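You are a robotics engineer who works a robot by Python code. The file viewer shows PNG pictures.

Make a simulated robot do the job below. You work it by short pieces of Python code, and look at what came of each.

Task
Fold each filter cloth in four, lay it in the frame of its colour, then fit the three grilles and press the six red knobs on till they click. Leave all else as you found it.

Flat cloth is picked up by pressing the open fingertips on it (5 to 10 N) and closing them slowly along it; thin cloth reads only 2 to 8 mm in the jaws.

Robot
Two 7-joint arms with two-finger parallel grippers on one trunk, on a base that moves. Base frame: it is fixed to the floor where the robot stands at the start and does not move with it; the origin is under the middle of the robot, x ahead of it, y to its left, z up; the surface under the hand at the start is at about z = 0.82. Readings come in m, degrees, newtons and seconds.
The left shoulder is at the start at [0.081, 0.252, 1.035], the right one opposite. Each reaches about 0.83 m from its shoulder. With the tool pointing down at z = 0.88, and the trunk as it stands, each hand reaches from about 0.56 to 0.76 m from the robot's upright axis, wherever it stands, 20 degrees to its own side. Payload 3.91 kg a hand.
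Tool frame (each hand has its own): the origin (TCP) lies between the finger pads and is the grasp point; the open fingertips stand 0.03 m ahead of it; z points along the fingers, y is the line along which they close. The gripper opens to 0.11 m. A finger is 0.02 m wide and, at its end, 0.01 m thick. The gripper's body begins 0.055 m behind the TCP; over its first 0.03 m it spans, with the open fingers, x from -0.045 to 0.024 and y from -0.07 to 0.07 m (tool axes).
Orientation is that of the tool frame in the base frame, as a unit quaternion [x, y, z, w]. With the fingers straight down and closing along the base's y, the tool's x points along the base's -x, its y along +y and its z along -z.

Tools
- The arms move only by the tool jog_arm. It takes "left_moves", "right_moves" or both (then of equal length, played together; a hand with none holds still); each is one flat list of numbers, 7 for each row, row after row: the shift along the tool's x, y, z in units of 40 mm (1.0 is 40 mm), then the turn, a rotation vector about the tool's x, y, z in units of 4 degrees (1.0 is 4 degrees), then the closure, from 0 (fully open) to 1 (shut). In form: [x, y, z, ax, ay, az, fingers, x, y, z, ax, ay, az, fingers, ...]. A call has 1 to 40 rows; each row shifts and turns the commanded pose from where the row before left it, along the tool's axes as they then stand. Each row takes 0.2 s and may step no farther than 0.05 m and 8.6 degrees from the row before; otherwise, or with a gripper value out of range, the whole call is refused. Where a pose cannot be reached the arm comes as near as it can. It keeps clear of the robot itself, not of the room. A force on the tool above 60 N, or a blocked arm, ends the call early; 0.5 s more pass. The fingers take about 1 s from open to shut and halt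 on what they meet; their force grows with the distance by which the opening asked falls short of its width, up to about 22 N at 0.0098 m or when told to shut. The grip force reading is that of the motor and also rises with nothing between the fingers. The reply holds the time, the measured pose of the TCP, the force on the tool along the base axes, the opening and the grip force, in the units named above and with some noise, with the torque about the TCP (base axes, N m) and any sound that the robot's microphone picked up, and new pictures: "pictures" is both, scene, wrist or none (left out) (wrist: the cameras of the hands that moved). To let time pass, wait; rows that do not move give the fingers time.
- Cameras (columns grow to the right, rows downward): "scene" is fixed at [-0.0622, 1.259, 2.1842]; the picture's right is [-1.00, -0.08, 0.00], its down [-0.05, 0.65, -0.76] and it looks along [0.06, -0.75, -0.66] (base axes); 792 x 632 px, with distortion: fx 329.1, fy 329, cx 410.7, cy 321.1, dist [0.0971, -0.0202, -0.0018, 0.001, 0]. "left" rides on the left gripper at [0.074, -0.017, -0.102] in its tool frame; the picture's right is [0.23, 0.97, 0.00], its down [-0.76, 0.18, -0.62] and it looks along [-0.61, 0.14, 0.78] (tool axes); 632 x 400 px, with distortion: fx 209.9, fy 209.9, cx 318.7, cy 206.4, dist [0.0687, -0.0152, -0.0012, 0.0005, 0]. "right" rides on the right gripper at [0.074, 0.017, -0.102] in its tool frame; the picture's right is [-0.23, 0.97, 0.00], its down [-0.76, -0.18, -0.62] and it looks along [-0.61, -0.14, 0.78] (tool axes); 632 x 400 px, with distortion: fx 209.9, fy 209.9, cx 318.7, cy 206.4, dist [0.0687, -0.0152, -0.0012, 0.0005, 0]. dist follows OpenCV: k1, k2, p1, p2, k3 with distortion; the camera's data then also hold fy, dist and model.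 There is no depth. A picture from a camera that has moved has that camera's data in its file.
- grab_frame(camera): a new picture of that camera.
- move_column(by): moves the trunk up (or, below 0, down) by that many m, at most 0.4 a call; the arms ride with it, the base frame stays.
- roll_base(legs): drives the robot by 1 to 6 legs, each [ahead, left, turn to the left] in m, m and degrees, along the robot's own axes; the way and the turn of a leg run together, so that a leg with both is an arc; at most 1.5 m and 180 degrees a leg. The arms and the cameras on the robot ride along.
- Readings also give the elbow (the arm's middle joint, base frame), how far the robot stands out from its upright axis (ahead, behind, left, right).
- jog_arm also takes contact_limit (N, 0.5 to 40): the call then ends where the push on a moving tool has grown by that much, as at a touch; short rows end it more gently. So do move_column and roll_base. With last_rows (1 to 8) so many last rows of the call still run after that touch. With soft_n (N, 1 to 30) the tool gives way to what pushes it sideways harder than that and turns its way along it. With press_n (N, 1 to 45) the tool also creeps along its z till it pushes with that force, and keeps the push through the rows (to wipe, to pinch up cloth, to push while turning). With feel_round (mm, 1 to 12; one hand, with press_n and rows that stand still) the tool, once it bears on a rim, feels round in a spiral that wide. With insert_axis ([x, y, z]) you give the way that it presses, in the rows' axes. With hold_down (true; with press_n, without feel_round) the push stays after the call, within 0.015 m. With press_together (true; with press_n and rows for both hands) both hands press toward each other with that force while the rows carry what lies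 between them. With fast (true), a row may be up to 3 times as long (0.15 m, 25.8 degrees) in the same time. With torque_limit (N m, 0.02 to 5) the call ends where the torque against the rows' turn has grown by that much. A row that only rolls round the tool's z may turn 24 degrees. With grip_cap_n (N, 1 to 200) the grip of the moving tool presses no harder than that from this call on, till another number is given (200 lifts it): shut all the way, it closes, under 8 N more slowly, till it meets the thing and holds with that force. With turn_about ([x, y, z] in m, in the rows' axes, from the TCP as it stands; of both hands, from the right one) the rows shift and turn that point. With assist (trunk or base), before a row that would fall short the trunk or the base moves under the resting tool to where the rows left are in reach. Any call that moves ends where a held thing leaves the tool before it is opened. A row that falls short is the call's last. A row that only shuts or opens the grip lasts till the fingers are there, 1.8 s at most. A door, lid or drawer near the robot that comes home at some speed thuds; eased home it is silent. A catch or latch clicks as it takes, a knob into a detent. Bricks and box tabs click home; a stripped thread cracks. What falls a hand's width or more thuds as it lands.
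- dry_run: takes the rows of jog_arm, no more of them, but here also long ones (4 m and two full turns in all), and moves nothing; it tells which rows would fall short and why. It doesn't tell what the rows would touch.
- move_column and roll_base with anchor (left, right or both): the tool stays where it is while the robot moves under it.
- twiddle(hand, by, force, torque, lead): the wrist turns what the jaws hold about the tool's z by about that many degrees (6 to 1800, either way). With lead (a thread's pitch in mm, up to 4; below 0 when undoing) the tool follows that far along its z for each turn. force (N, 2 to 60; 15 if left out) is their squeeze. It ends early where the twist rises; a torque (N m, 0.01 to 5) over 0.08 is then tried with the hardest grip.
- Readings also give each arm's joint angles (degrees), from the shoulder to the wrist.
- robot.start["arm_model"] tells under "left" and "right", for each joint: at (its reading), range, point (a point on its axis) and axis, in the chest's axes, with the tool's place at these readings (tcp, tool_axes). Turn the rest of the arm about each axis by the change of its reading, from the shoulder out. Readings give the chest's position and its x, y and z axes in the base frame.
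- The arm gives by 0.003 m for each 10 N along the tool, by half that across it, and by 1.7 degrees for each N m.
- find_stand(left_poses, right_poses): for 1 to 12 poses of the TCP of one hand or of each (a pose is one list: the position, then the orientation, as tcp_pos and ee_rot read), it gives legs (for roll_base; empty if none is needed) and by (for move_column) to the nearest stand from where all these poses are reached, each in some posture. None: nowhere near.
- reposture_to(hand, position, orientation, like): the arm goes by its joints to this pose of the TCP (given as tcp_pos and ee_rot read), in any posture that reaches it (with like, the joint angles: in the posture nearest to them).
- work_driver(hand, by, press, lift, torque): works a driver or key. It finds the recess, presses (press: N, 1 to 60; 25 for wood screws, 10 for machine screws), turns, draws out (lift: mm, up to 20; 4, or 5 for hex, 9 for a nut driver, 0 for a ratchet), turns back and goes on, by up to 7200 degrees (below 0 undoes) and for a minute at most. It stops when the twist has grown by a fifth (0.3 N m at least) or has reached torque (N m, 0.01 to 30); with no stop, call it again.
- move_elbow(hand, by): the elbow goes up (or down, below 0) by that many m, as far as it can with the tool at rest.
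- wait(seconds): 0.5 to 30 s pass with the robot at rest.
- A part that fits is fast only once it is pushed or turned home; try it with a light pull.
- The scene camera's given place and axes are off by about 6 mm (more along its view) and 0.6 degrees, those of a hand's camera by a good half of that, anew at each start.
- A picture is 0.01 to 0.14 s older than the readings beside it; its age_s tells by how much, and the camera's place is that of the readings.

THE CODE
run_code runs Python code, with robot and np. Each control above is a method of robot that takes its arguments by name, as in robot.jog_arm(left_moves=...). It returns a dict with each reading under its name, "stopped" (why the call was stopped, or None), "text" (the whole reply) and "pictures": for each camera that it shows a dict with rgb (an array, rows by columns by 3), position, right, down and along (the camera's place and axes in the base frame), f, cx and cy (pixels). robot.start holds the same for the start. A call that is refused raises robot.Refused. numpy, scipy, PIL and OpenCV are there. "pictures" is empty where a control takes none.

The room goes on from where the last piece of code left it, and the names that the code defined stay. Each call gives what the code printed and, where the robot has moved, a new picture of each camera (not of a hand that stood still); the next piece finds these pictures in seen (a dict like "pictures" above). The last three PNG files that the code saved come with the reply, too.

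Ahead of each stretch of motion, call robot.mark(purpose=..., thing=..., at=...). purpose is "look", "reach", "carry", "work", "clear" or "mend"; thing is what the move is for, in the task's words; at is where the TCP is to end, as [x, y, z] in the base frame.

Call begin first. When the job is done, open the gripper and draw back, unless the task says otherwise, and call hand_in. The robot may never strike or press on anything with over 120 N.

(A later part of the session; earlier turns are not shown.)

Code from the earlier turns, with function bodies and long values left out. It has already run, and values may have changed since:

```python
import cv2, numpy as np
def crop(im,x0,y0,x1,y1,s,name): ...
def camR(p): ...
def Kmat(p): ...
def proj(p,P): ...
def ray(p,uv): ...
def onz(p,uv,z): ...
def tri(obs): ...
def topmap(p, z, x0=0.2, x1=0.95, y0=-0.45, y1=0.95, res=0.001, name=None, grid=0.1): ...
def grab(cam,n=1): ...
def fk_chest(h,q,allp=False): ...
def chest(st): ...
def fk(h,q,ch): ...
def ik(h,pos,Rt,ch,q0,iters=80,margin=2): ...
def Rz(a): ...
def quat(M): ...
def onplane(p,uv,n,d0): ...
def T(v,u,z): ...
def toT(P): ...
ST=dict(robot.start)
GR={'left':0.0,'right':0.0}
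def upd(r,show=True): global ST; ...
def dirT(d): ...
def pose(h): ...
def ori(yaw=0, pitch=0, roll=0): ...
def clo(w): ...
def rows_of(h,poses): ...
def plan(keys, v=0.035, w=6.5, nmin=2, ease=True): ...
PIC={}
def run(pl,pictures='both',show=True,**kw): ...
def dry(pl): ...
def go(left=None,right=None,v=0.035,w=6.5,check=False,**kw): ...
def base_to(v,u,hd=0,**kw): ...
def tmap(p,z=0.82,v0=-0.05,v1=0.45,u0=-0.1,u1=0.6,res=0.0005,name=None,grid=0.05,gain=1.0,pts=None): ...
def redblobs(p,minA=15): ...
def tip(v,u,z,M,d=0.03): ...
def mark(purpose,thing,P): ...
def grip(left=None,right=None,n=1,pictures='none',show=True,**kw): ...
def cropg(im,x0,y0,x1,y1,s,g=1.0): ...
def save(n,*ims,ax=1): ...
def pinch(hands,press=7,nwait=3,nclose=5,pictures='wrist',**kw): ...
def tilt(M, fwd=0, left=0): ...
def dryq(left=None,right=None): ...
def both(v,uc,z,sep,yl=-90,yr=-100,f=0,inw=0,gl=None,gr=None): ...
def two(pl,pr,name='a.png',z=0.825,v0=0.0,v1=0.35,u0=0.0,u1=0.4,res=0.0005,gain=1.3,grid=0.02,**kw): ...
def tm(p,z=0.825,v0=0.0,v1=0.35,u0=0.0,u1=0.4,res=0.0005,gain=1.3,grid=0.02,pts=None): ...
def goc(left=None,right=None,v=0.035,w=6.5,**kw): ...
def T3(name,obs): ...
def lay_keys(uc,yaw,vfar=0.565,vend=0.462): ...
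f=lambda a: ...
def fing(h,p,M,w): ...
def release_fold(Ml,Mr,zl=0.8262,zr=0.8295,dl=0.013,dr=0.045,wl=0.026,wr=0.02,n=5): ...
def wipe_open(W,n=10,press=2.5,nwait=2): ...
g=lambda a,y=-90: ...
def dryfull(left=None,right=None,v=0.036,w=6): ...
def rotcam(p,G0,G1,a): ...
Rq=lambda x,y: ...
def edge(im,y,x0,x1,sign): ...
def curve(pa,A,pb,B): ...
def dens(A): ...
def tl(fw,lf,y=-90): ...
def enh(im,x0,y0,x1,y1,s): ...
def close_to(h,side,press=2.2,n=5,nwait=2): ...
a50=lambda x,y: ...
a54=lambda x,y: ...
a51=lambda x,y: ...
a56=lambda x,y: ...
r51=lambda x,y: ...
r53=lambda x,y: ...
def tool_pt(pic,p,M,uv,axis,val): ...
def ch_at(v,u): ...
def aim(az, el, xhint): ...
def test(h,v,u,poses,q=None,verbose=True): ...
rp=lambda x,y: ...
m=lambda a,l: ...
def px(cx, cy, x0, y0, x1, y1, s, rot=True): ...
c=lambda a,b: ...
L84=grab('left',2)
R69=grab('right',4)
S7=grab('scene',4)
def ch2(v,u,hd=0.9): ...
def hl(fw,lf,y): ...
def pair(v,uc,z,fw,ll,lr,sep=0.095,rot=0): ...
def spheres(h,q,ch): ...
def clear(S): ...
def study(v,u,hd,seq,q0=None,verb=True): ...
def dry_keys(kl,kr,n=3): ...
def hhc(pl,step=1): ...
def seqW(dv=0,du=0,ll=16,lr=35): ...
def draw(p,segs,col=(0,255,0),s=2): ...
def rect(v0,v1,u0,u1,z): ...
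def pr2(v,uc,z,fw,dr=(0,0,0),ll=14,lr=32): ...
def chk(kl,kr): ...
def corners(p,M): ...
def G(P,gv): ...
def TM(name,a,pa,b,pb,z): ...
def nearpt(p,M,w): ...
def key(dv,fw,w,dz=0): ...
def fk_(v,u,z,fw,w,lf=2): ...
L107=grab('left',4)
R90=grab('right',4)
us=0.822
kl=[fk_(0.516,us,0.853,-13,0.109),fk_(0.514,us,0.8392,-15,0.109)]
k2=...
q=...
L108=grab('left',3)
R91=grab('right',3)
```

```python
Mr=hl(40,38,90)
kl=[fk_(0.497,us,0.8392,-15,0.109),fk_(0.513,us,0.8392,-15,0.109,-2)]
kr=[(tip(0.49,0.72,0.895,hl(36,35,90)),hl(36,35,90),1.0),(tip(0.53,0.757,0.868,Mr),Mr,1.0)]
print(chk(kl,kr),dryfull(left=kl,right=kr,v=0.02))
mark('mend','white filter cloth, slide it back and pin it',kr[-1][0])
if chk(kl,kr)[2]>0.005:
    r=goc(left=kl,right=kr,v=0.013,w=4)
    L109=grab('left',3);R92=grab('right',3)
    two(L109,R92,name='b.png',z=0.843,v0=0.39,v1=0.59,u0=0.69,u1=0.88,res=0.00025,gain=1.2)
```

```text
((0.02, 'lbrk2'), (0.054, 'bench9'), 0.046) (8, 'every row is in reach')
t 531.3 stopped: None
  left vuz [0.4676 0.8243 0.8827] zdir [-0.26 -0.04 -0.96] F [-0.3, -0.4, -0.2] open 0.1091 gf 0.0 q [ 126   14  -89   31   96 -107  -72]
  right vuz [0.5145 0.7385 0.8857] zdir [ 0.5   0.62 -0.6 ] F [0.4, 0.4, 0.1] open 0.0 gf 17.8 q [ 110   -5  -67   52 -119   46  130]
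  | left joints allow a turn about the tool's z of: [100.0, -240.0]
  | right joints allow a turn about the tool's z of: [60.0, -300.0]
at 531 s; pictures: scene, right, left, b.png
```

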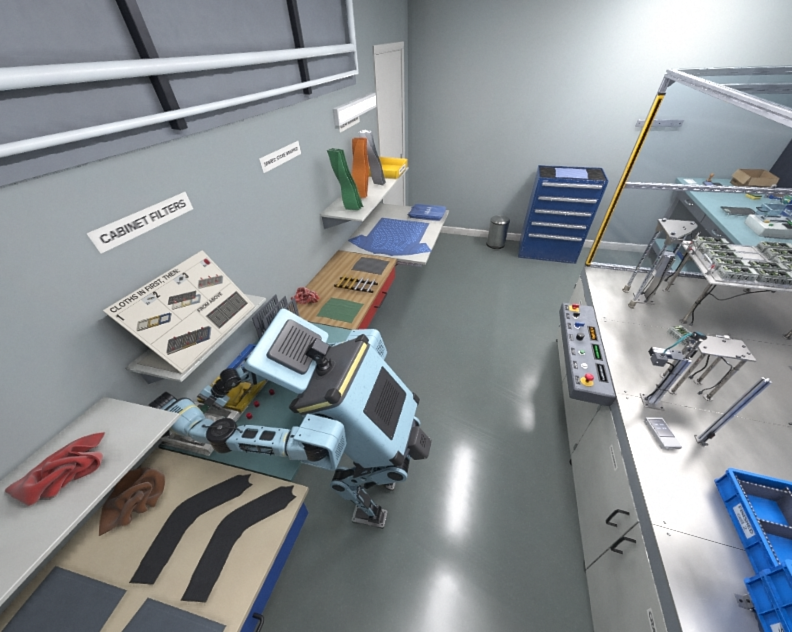

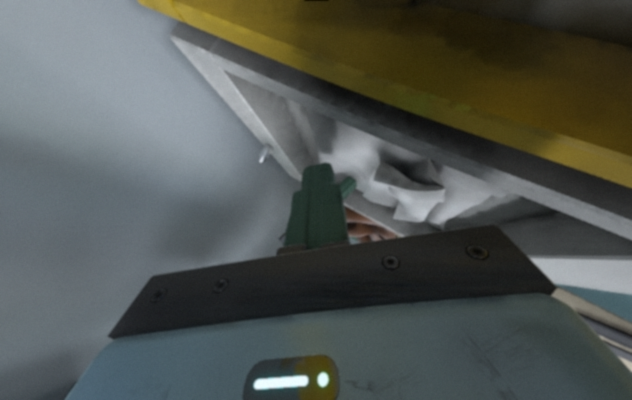

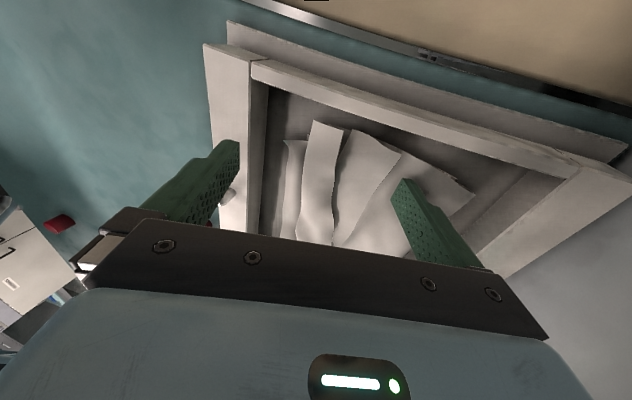

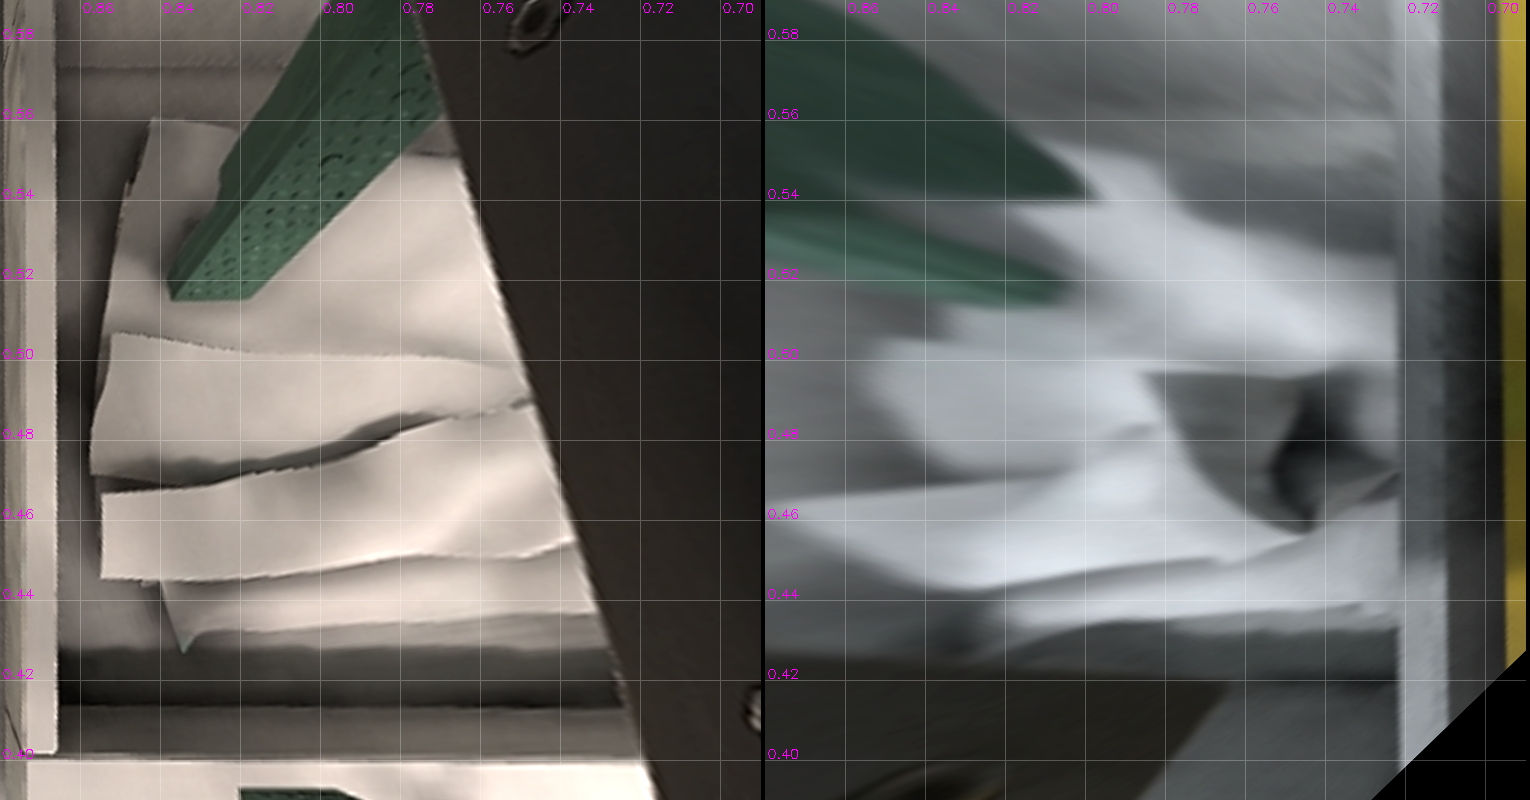

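```python
print('right body lowest',corners(*pose('right'))[:,2].min())
kl=[fk_(0.513,us,0.8411,-15,0.109,-2),fk_(0.494,us,0.8411,-15,0.109,-2)]
mark('mend','white filter cloth, scoop the flap over',fk_(0.43,us,0.845,-15,0.109,-2)[0])
r=goc(left=kl,v=[0.002,0.007],w=4)
L110=grab('left',3)
save('a.png',np.rot90(cropg(L110['rgb'],220,40,520,250,3.5,1.2),2),tm(L110,z=0.843,v0=0.39,v1=0.59,u0=0.72,u1=0.88,res=0.00025,gain=1.2))
```

```text
right body lowest 0.869158212216206
t 533.0 stopped: None
  left vuz [0.4486 0.8221 0.8835] zdir [-0.26 -0.03 -0.97] F [-0.2, -0.4, -0.4] open 0.1091 gf 0.1 q [ 126   20  -88   45   97 -107  -65]
  right vuz [0.5144 0.7382 0.8858] zdir [ 0.5   0.62 -0.6 ] F [0.4, 0.3, 0.0] open 0.0 gf 17.3 q [ 110   -5  -67   52 -119   46  130]
  | left joints allow a turn about the tool's z of: [100.0, -240.0]
at 533 s; pictures: scene, left, a.png
```

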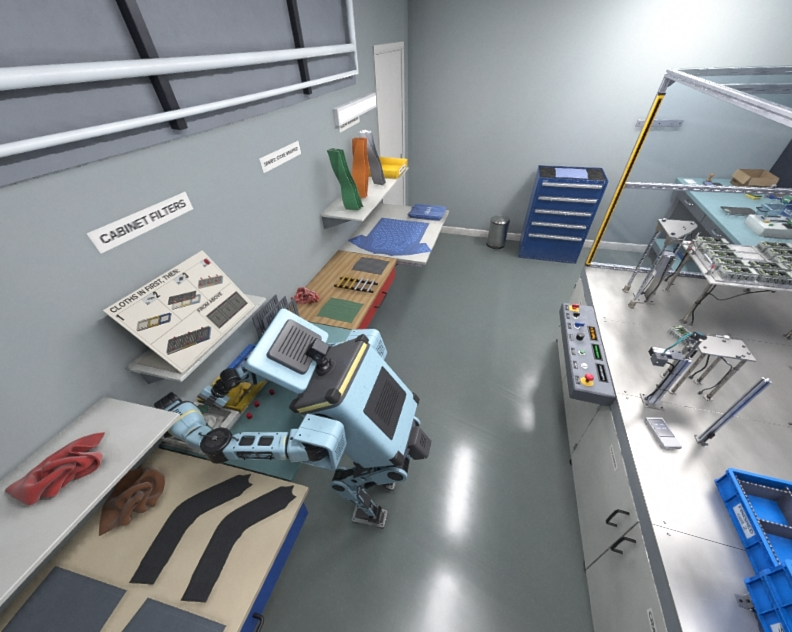

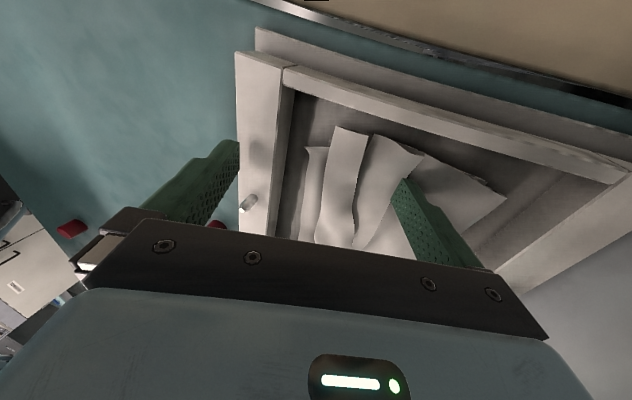

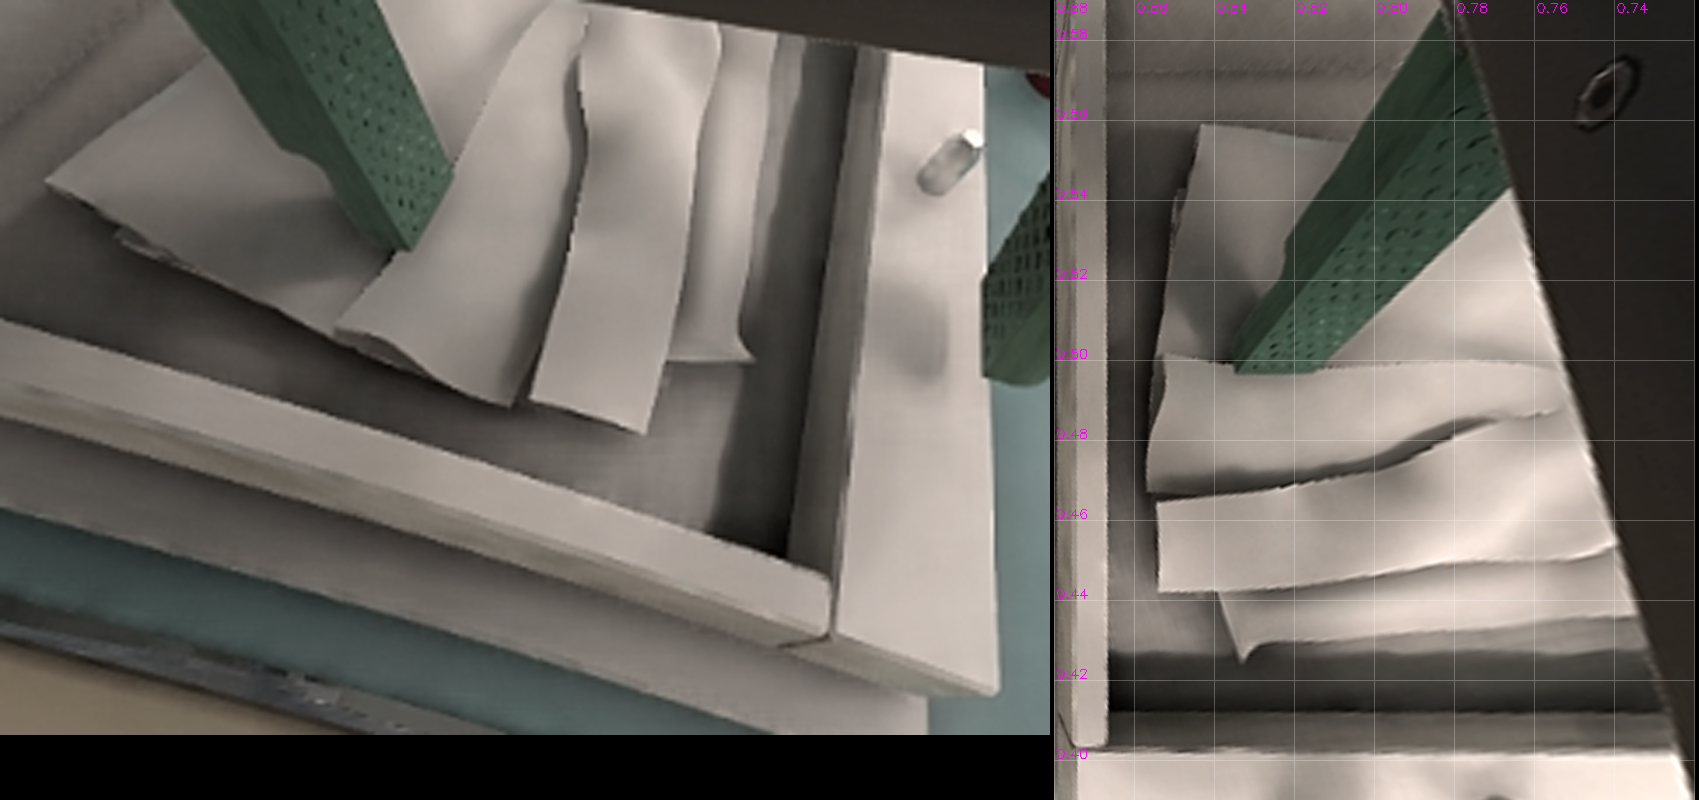

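```python
kl=[fk_(0.474,us,0.8412,-15,0.109,-2)]
r=goc(left=kl,v=0.007,w=4)
L111=grab('left',3)
save('a.png',np.rot90(cropg(L111['rgb'],220,40,520,250,3.5,1.2),2),tm(L111,z=0.843,v0=0.39,v1=0.59,u0=0.72,u1=0.88,res=0.00025,gain=1.2))
```

```text
t 534.4 stopped: None
  left vuz [0.4296 0.8237 0.8846] zdir [-0.26 -0.04 -0.97] F [-0.3, 0.0, -0.6] open 0.1091 gf 0.0 q [ 126   26  -88   56  100 -105  -60]
  right vuz [0.5143 0.7383 0.8856] zdir [ 0.5   0.62 -0.6 ] F [0.6, 0.2, 0.0] open 0.0 gf 17.6 q [ 110   -5  -67   52 -119   46  130]
  | left joints allow a turn about the tool's z of: [110.0, -230.0]
at 534 s; pictures: scene, left, a.png
```

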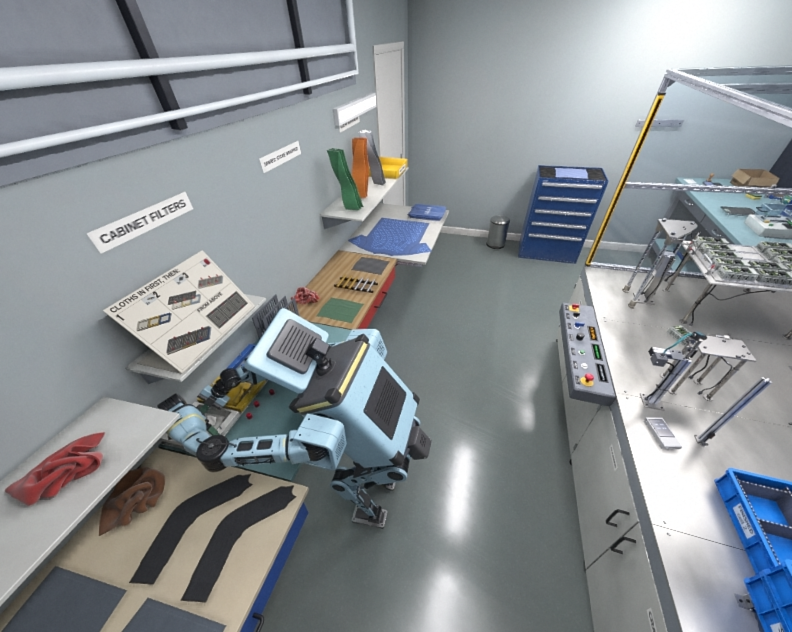

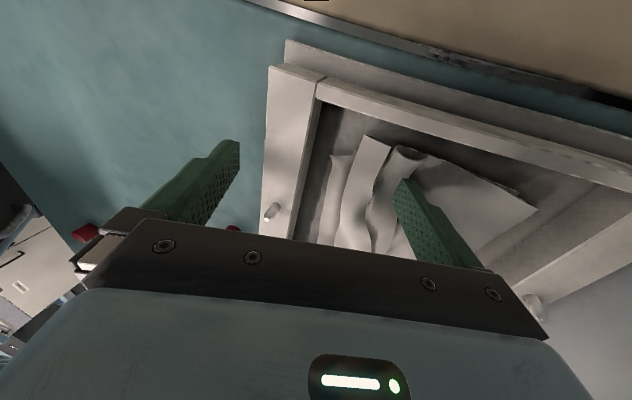

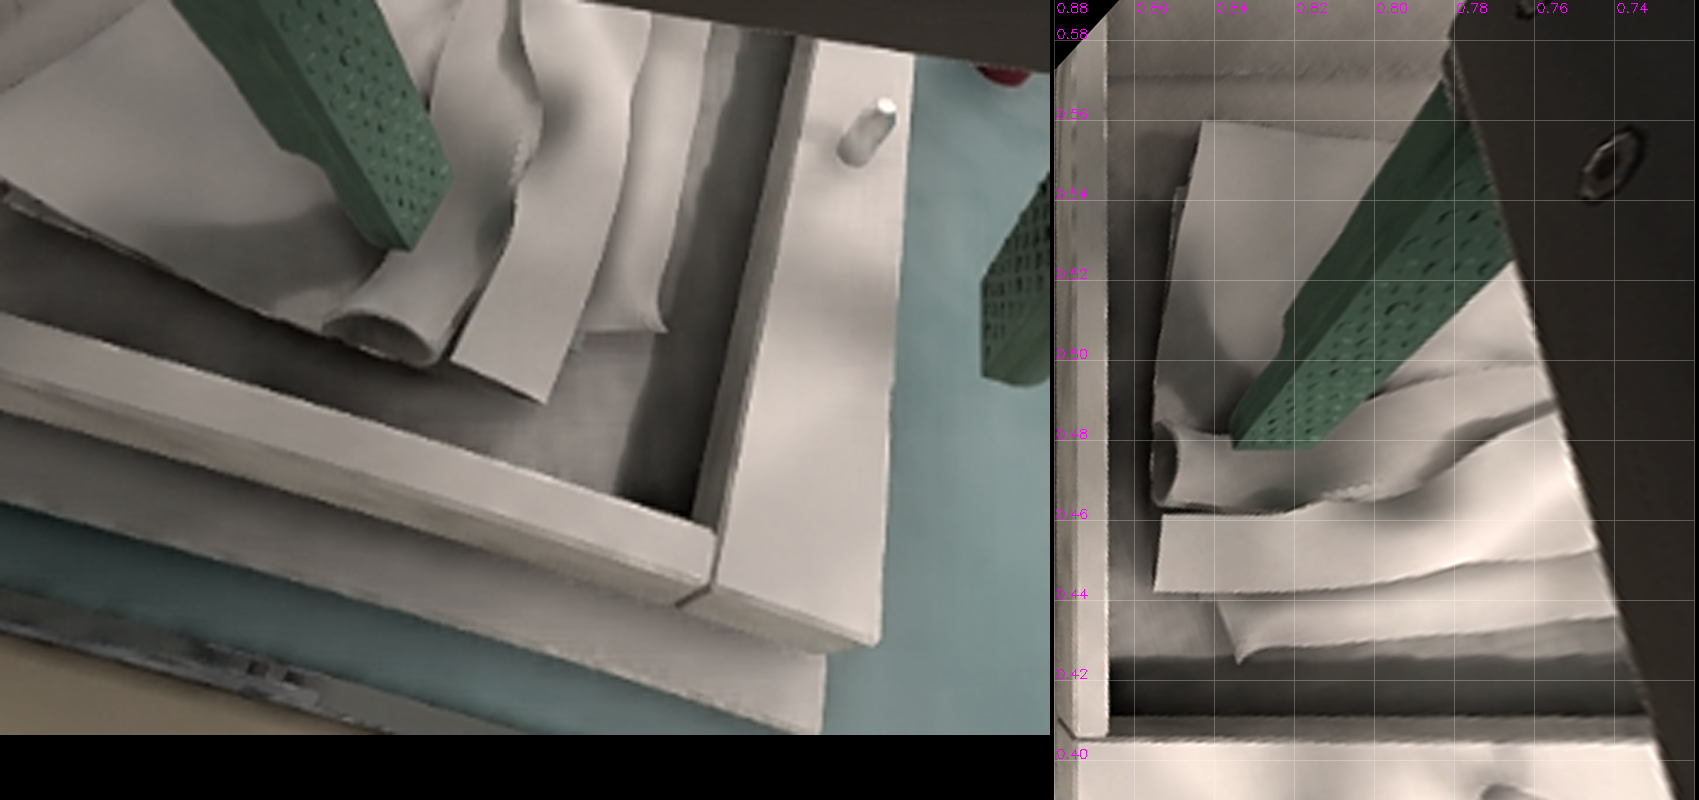

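```python
kl=[fk_(0.45,us,0.8415,-15,0.109,-2),fk_(0.432,us,0.8420,-15,0.109,-2),fk_(0.420,us,0.8445,-15,0.109,-2),fk_(0.421,us-0.002,0.872,-12,0.109,-2)]
r=goc(left=kl,v=[0.008,0.008,0.006,0.014],w=4)
L112=grab('left',3); R93=grab('right',3)
save('a.png',np.rot90(cropg(L112['rgb'],300,40,600,250,3.5,1.2),2),np.rot90(cropg(R93['rgb'],280,90,540,260,3.5,1.2),2))
two(L112,R93,name='b.png',z=0.843,v0=0.39,v1=0.59,u0=0.69,u1=0.88,res=0.00025,gain=1.2)
```

```text
t 537.0 stopped: None
  left vuz [0.3736 0.8204 0.9128] zdir [-0.21 -0.03 -0.98] F [-0.1, -0.5, -0.5] open 0.1091 gf 0.0 q [ 127   36  -84   79  101 -106  -46]
  right vuz [0.5144 0.7384 0.8858] zdir [ 0.5   0.62 -0.6 ] F [0.5, 0.2, 0.2] open 0.0 gf 17.3 q [ 110   -5  -67   52 -119   46  130]
  | left joints allow a turn about the tool's z of: [120.0, -220.0]
at 537 s; pictures: scene, left, a.png, b.png
```

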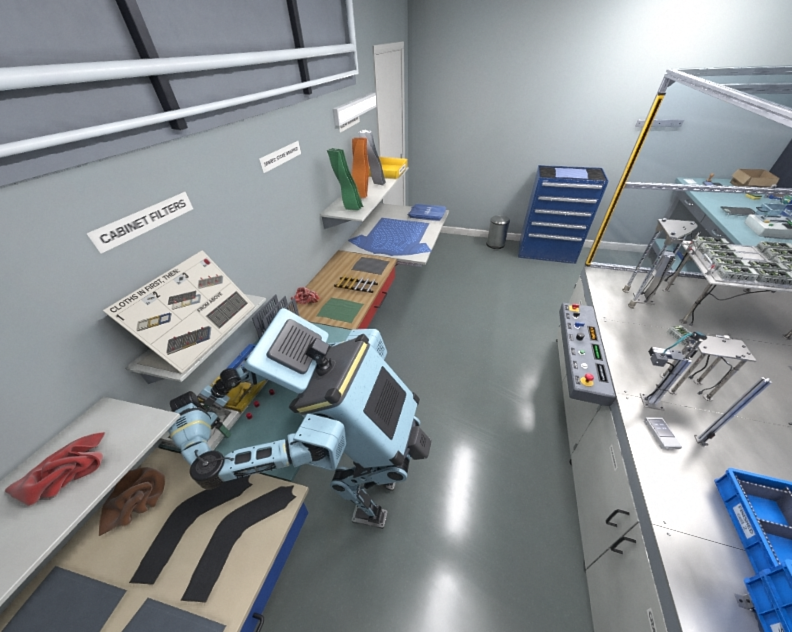

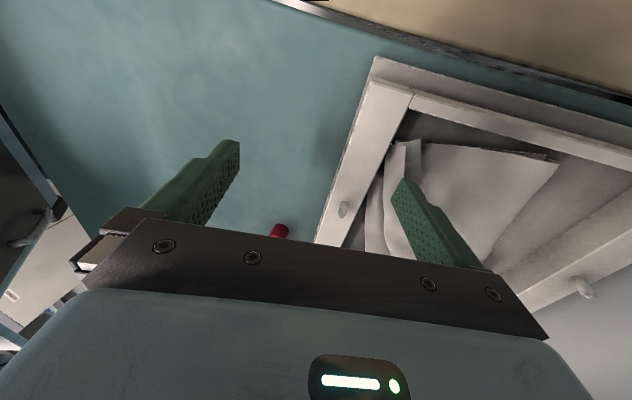

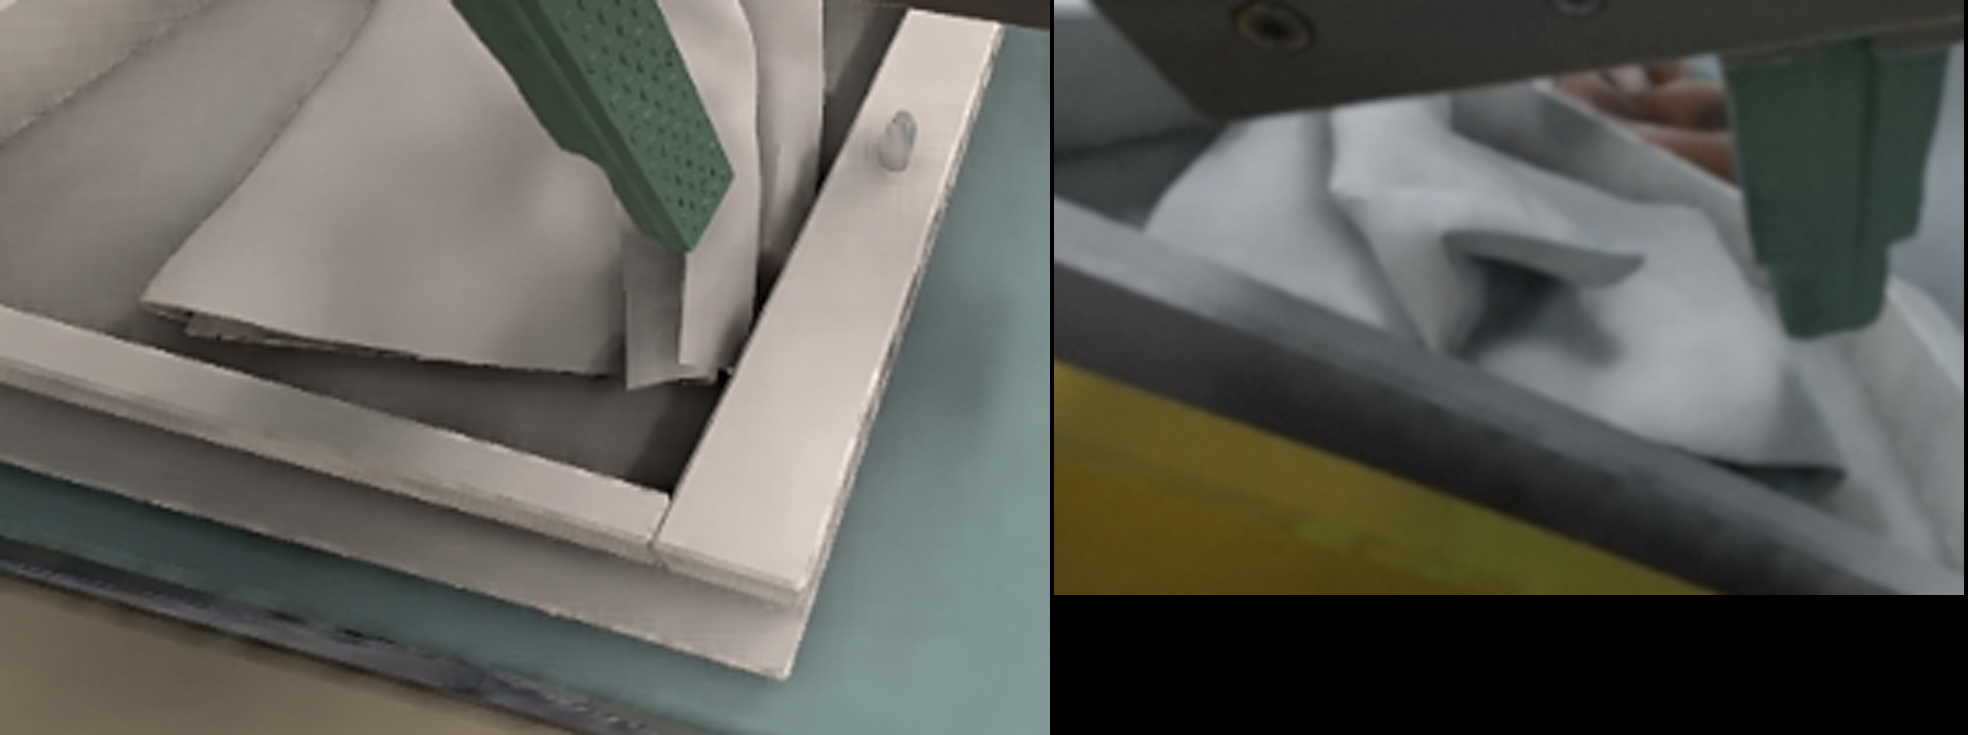

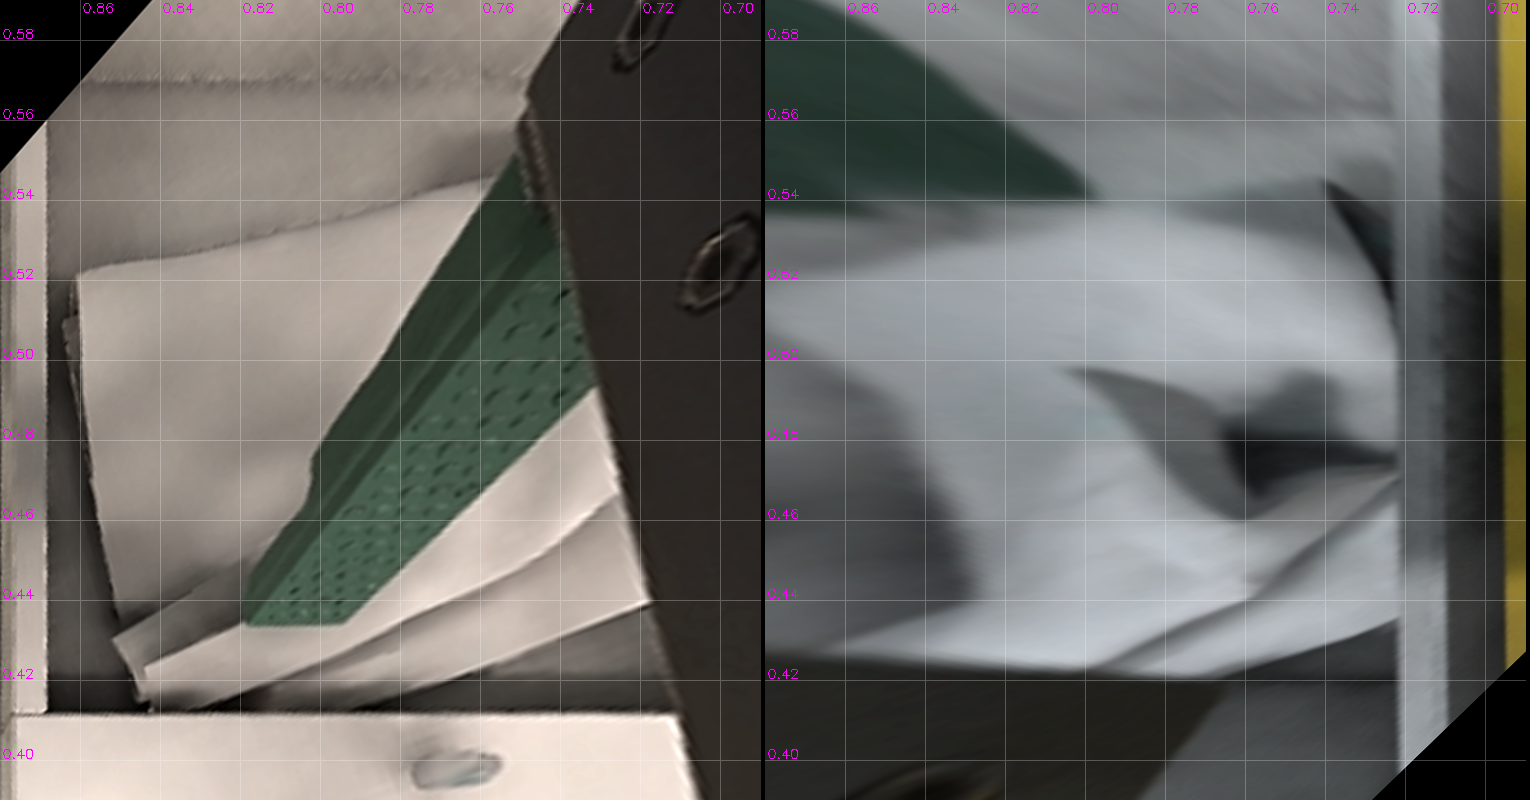

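```python
def ff(vn,vf,zf,dz,u,lf=0):
    # vn, vf: middles of the near and far fingertips; zf: far tip height; dz: near tip above it
    s=np.hypot(vf-vn,dz); fw=-np.degrees(np.arctan2(dz,vf-vn)); Mx=hl(fw,lf,-90)
    return (T((vn+vf)/2,u,zf+dz/2)-0.03*Mx[:,2],Mx,clo(s-0.01))
uu=0.829; Mr=hl(27,29,90)
kl=[fk_(0.46,uu,0.878,-10,0.06,-1),ff(0.452,0.483,0.862,0.0033,uu),ff(0.452,0.483,0.838,0.0033,uu)]
kr=[(tip(0.51,0.735,0.885,hl(33,33,90)),hl(33,33,90)),(tip(0.495,0.715,0.895,Mr),Mr),(None,)]
k2=[ff(0.452,0.50,0.838,0.003,uu),ff(0.452,0.519,0.838,0.003,uu),ff(0.427,0.519,0.838,0.003,uu)]
print(chk(kl,kr),dryfull(left=kl+k2,right=kr+[(None,)]*3,v=0.02))
mark('mend','white filter cloth, unroll the flap',k2[-1][0])
r=goc(left=kl,right=kr,v=[0.02,0.015,0.01],w=4,pictures='wrist')
a=np.rot90(cropg(PIC['left']['rgb'],180,40,480,250,3.2,1.2),2)
save('a.png',a,tm(PIC['left'],z=0.843,v0=0.39,v1=0.59,u0=0.72,u1=0.88,res=0.00025,gain=1.2))
```

```text
((0.004, 'lbrk11'), (0.061, 'bench9'), 0.059) (10, 'every row is in reach')
t 539.4 stopped: None
  left vuz [0.4709 0.8288 0.8698] zdir [-0.1  -0.   -0.99] F [-0.3, -0.5, -0.1] open 0.0211 gf 0.2 q [125  22 -87  50  91 -99 -64]
  right vuz [0.4831 0.7004 0.9182] zdir [ 0.4   0.48 -0.78] F [0.2, 0.4, 0.1] open 0.0 gf 17.2 q [ 115   -2  -67   60 -115   67  141]
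  | left joints allow a turn about the tool's z of: [100.0, -230.0]
  | right joints allow a turn about the tool's z of: [30.0, -310.0]
at 539 s; pictures: scene, right, left, a.png
```

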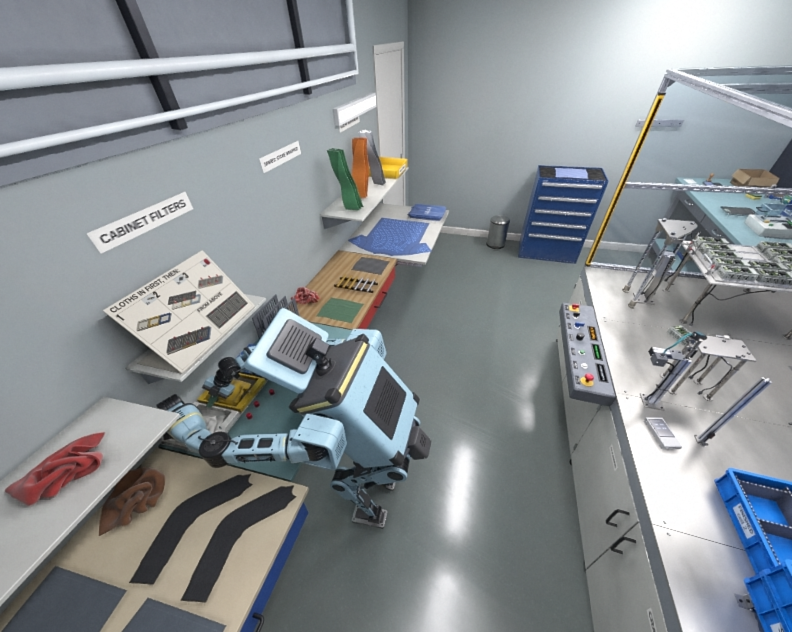

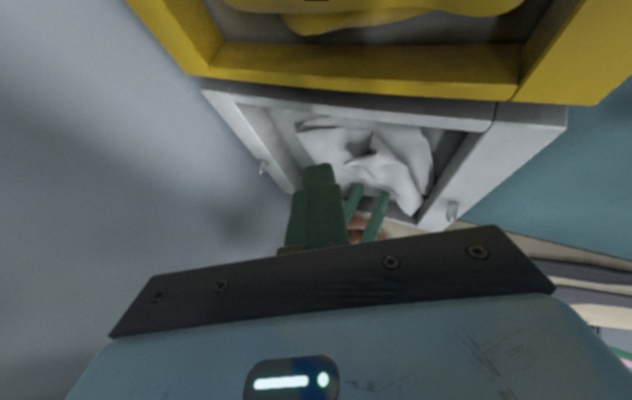

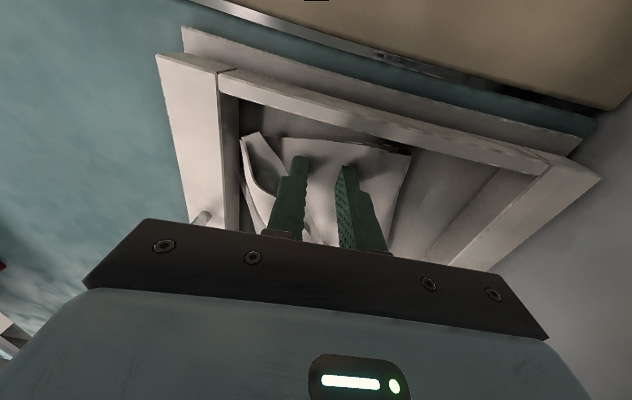

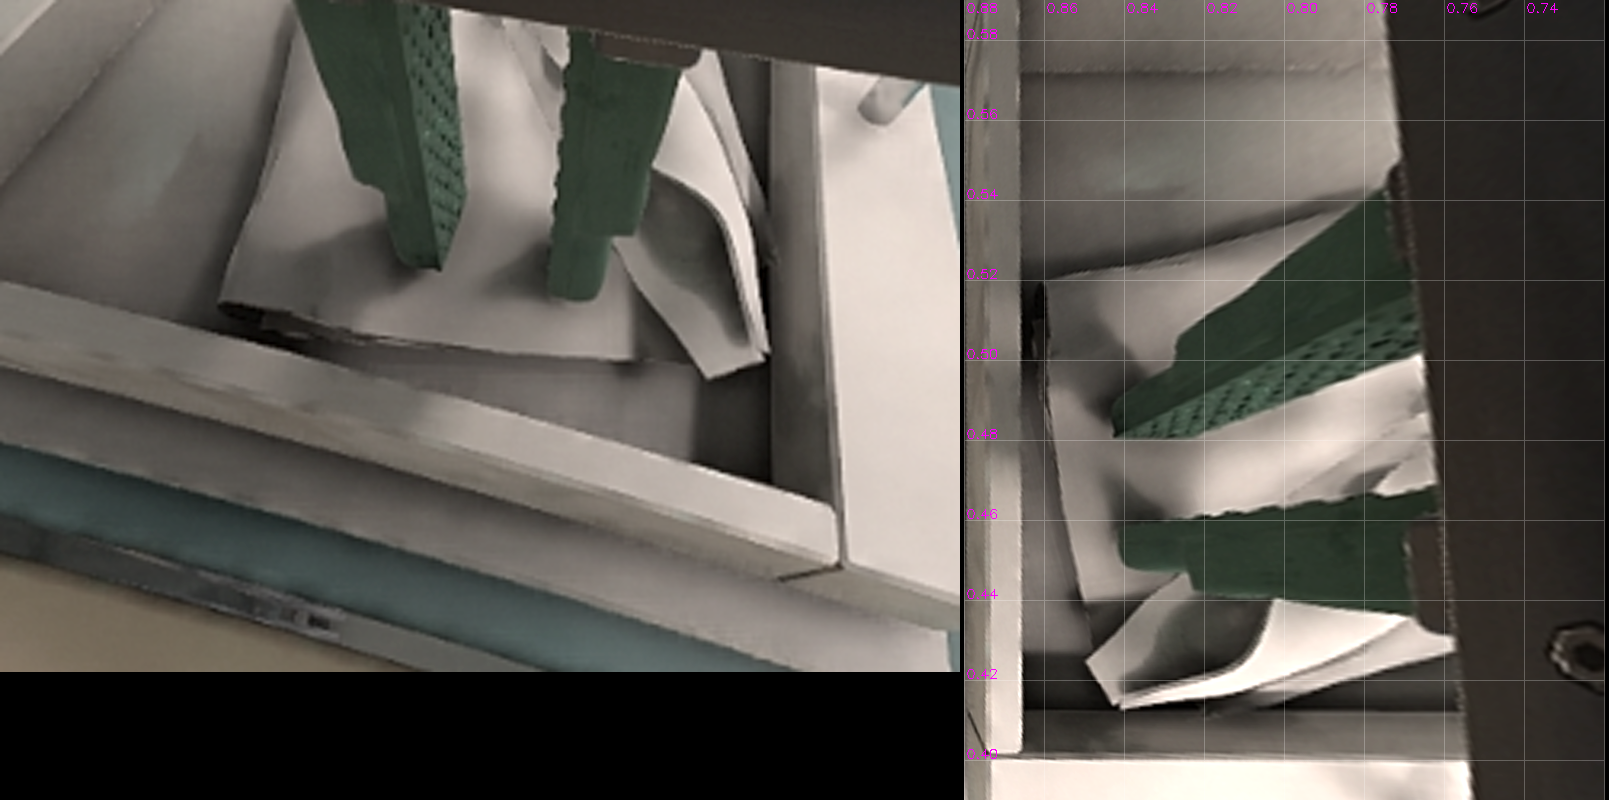

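```python
pl=plan({'left':k2},0.005,3); pl['left']=[(pose('left')[0],pose('left')[1],GR['left'])]*2+pl['left']
# the opening must follow the fingers' spacing; the plan's steps are small enough
r=run(pl,press_n=5.0)
L113=grab('left',3); R94=grab('right',3)
save('a.png',np.rot90(cropg(L113['rgb'],170,40,470,250,3.5,1.2),2),np.rot90(cropg(R94['rgb'],240,80,480,250,3.5,1.2),2))
two(L113,R94,name='b.png',z=0.843,v0=0.39,v1=0.59,u0=0.69,u1=0.88,res=0.00025,gain=1.2)
```

```text
t 541.8 stopped: None
  left vuz [0.4741 0.8292 0.8663] zdir [-0.02 -0.   -1.  ] F [0.6, -1.0, 4.2] open 0.0819 gf 0.5 q [124  25 -86  56  89 -95 -61]
  right vuz [0.4832 0.7009 0.9187] zdir [ 0.4   0.48 -0.78] F [0.5, 0.2, -0.1] open 0.0 gf 17.0 q [ 115   -2  -67   59 -115   67  141]
  | left joints allow a turn about the tool's z of: [110.0, -230.0]
at 542 s; pictures: scene, left, a.png, b.png
```

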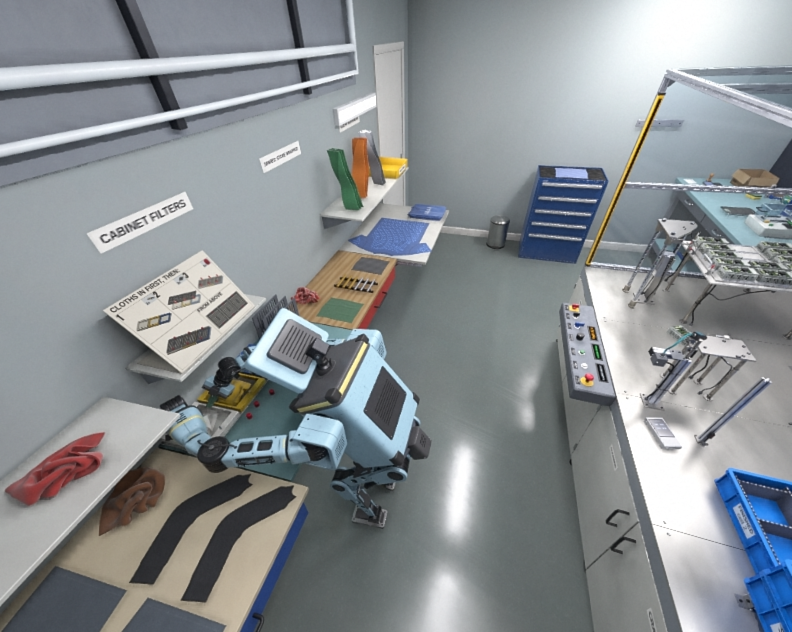

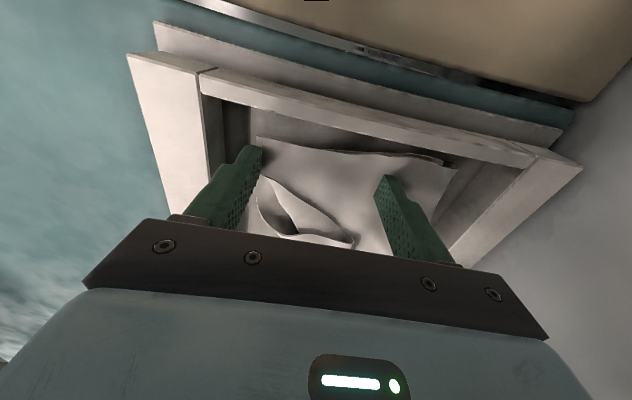

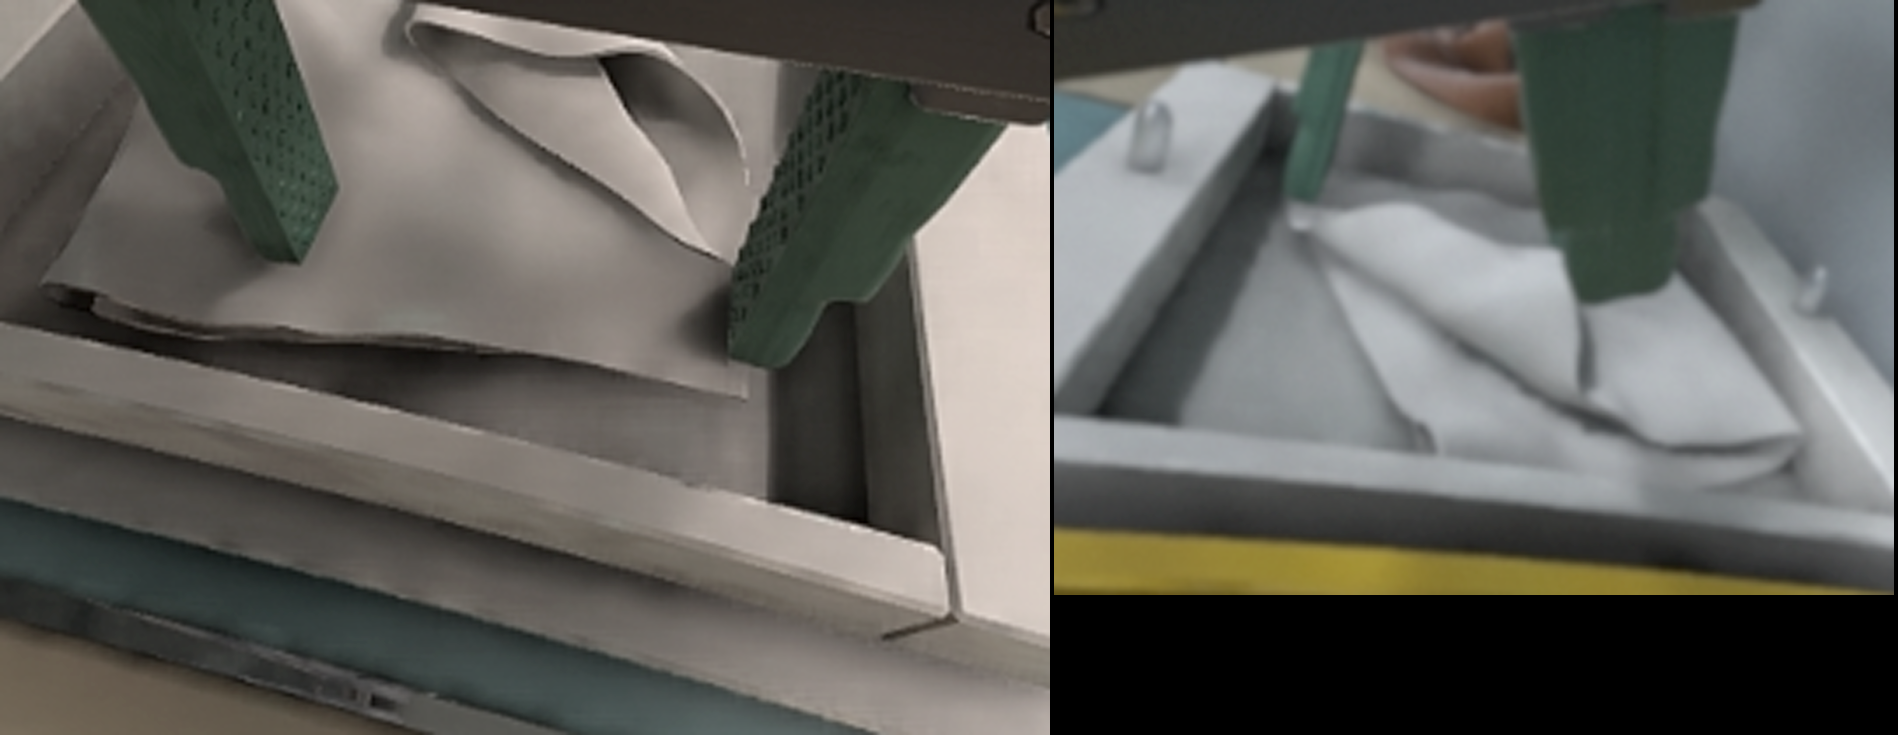

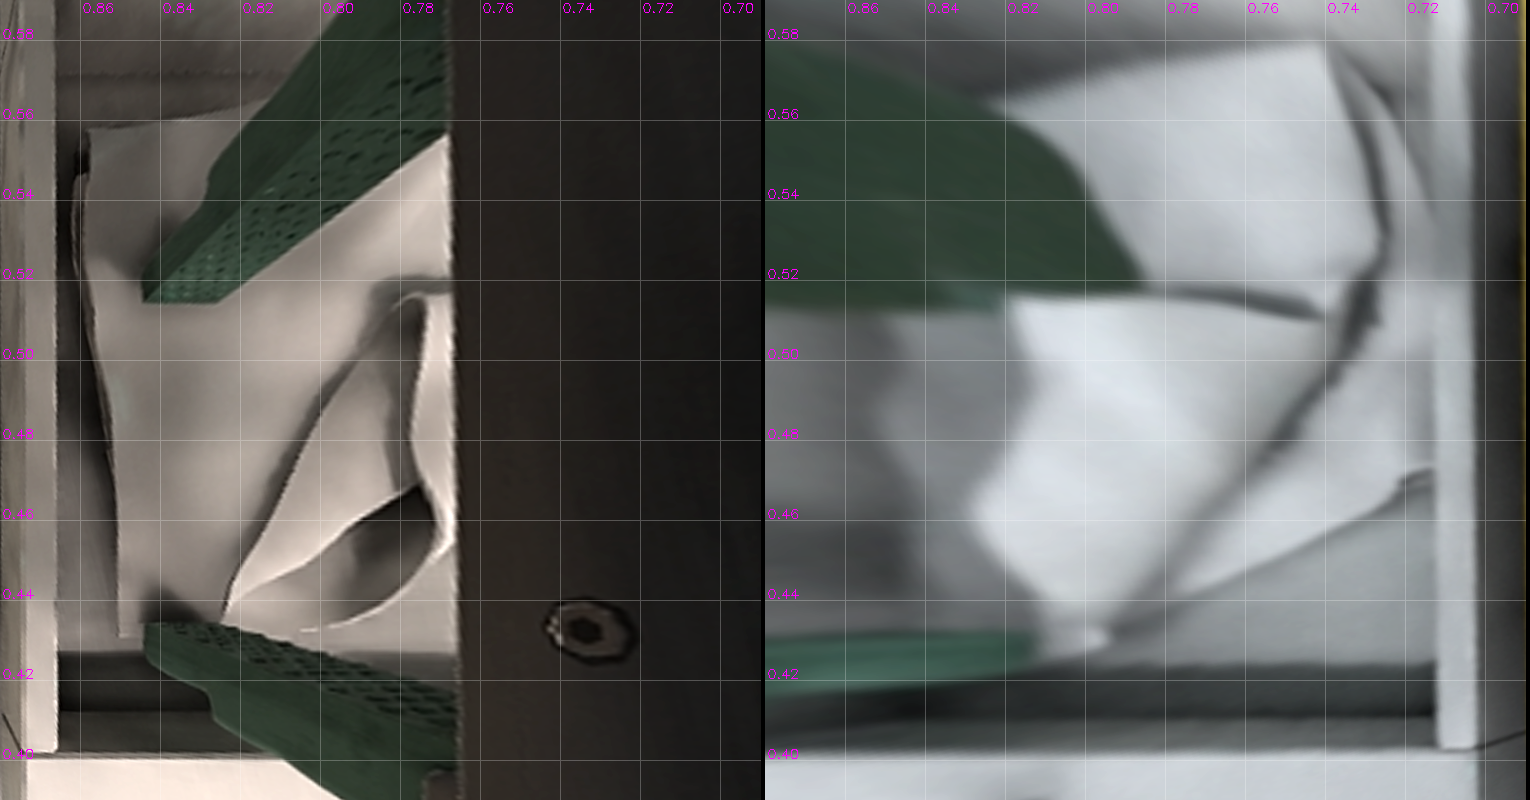

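```python
S=grab('scene',6)
segs=rect(0,0.617,0,0.9,0.8235)+rect(0,0.617,0,0.9,0.0)+[((0,0.9,0),(0,0.9,0.82)),((0,0,0),(0,0,0.82)),((-0.19,0.577,0),(-0.19,0.577,1.0)),((0,0.577,0),(0,0.577,0.82))]
im=draw(S,segs,s=5); save('a.png',im[1900:2800,1200:2300])
im=draw(S7,segs,s=5); save('b.png',im[1700:2600,1200:2300])
save('c.png',cropg(R69['rgb'],0,0,260,260,3,1.1),cropg(L84['rgb'],0,0,260,200,3,1.1))
```

```text
at 542 s; pictures: a.png, b.png, c.png
```

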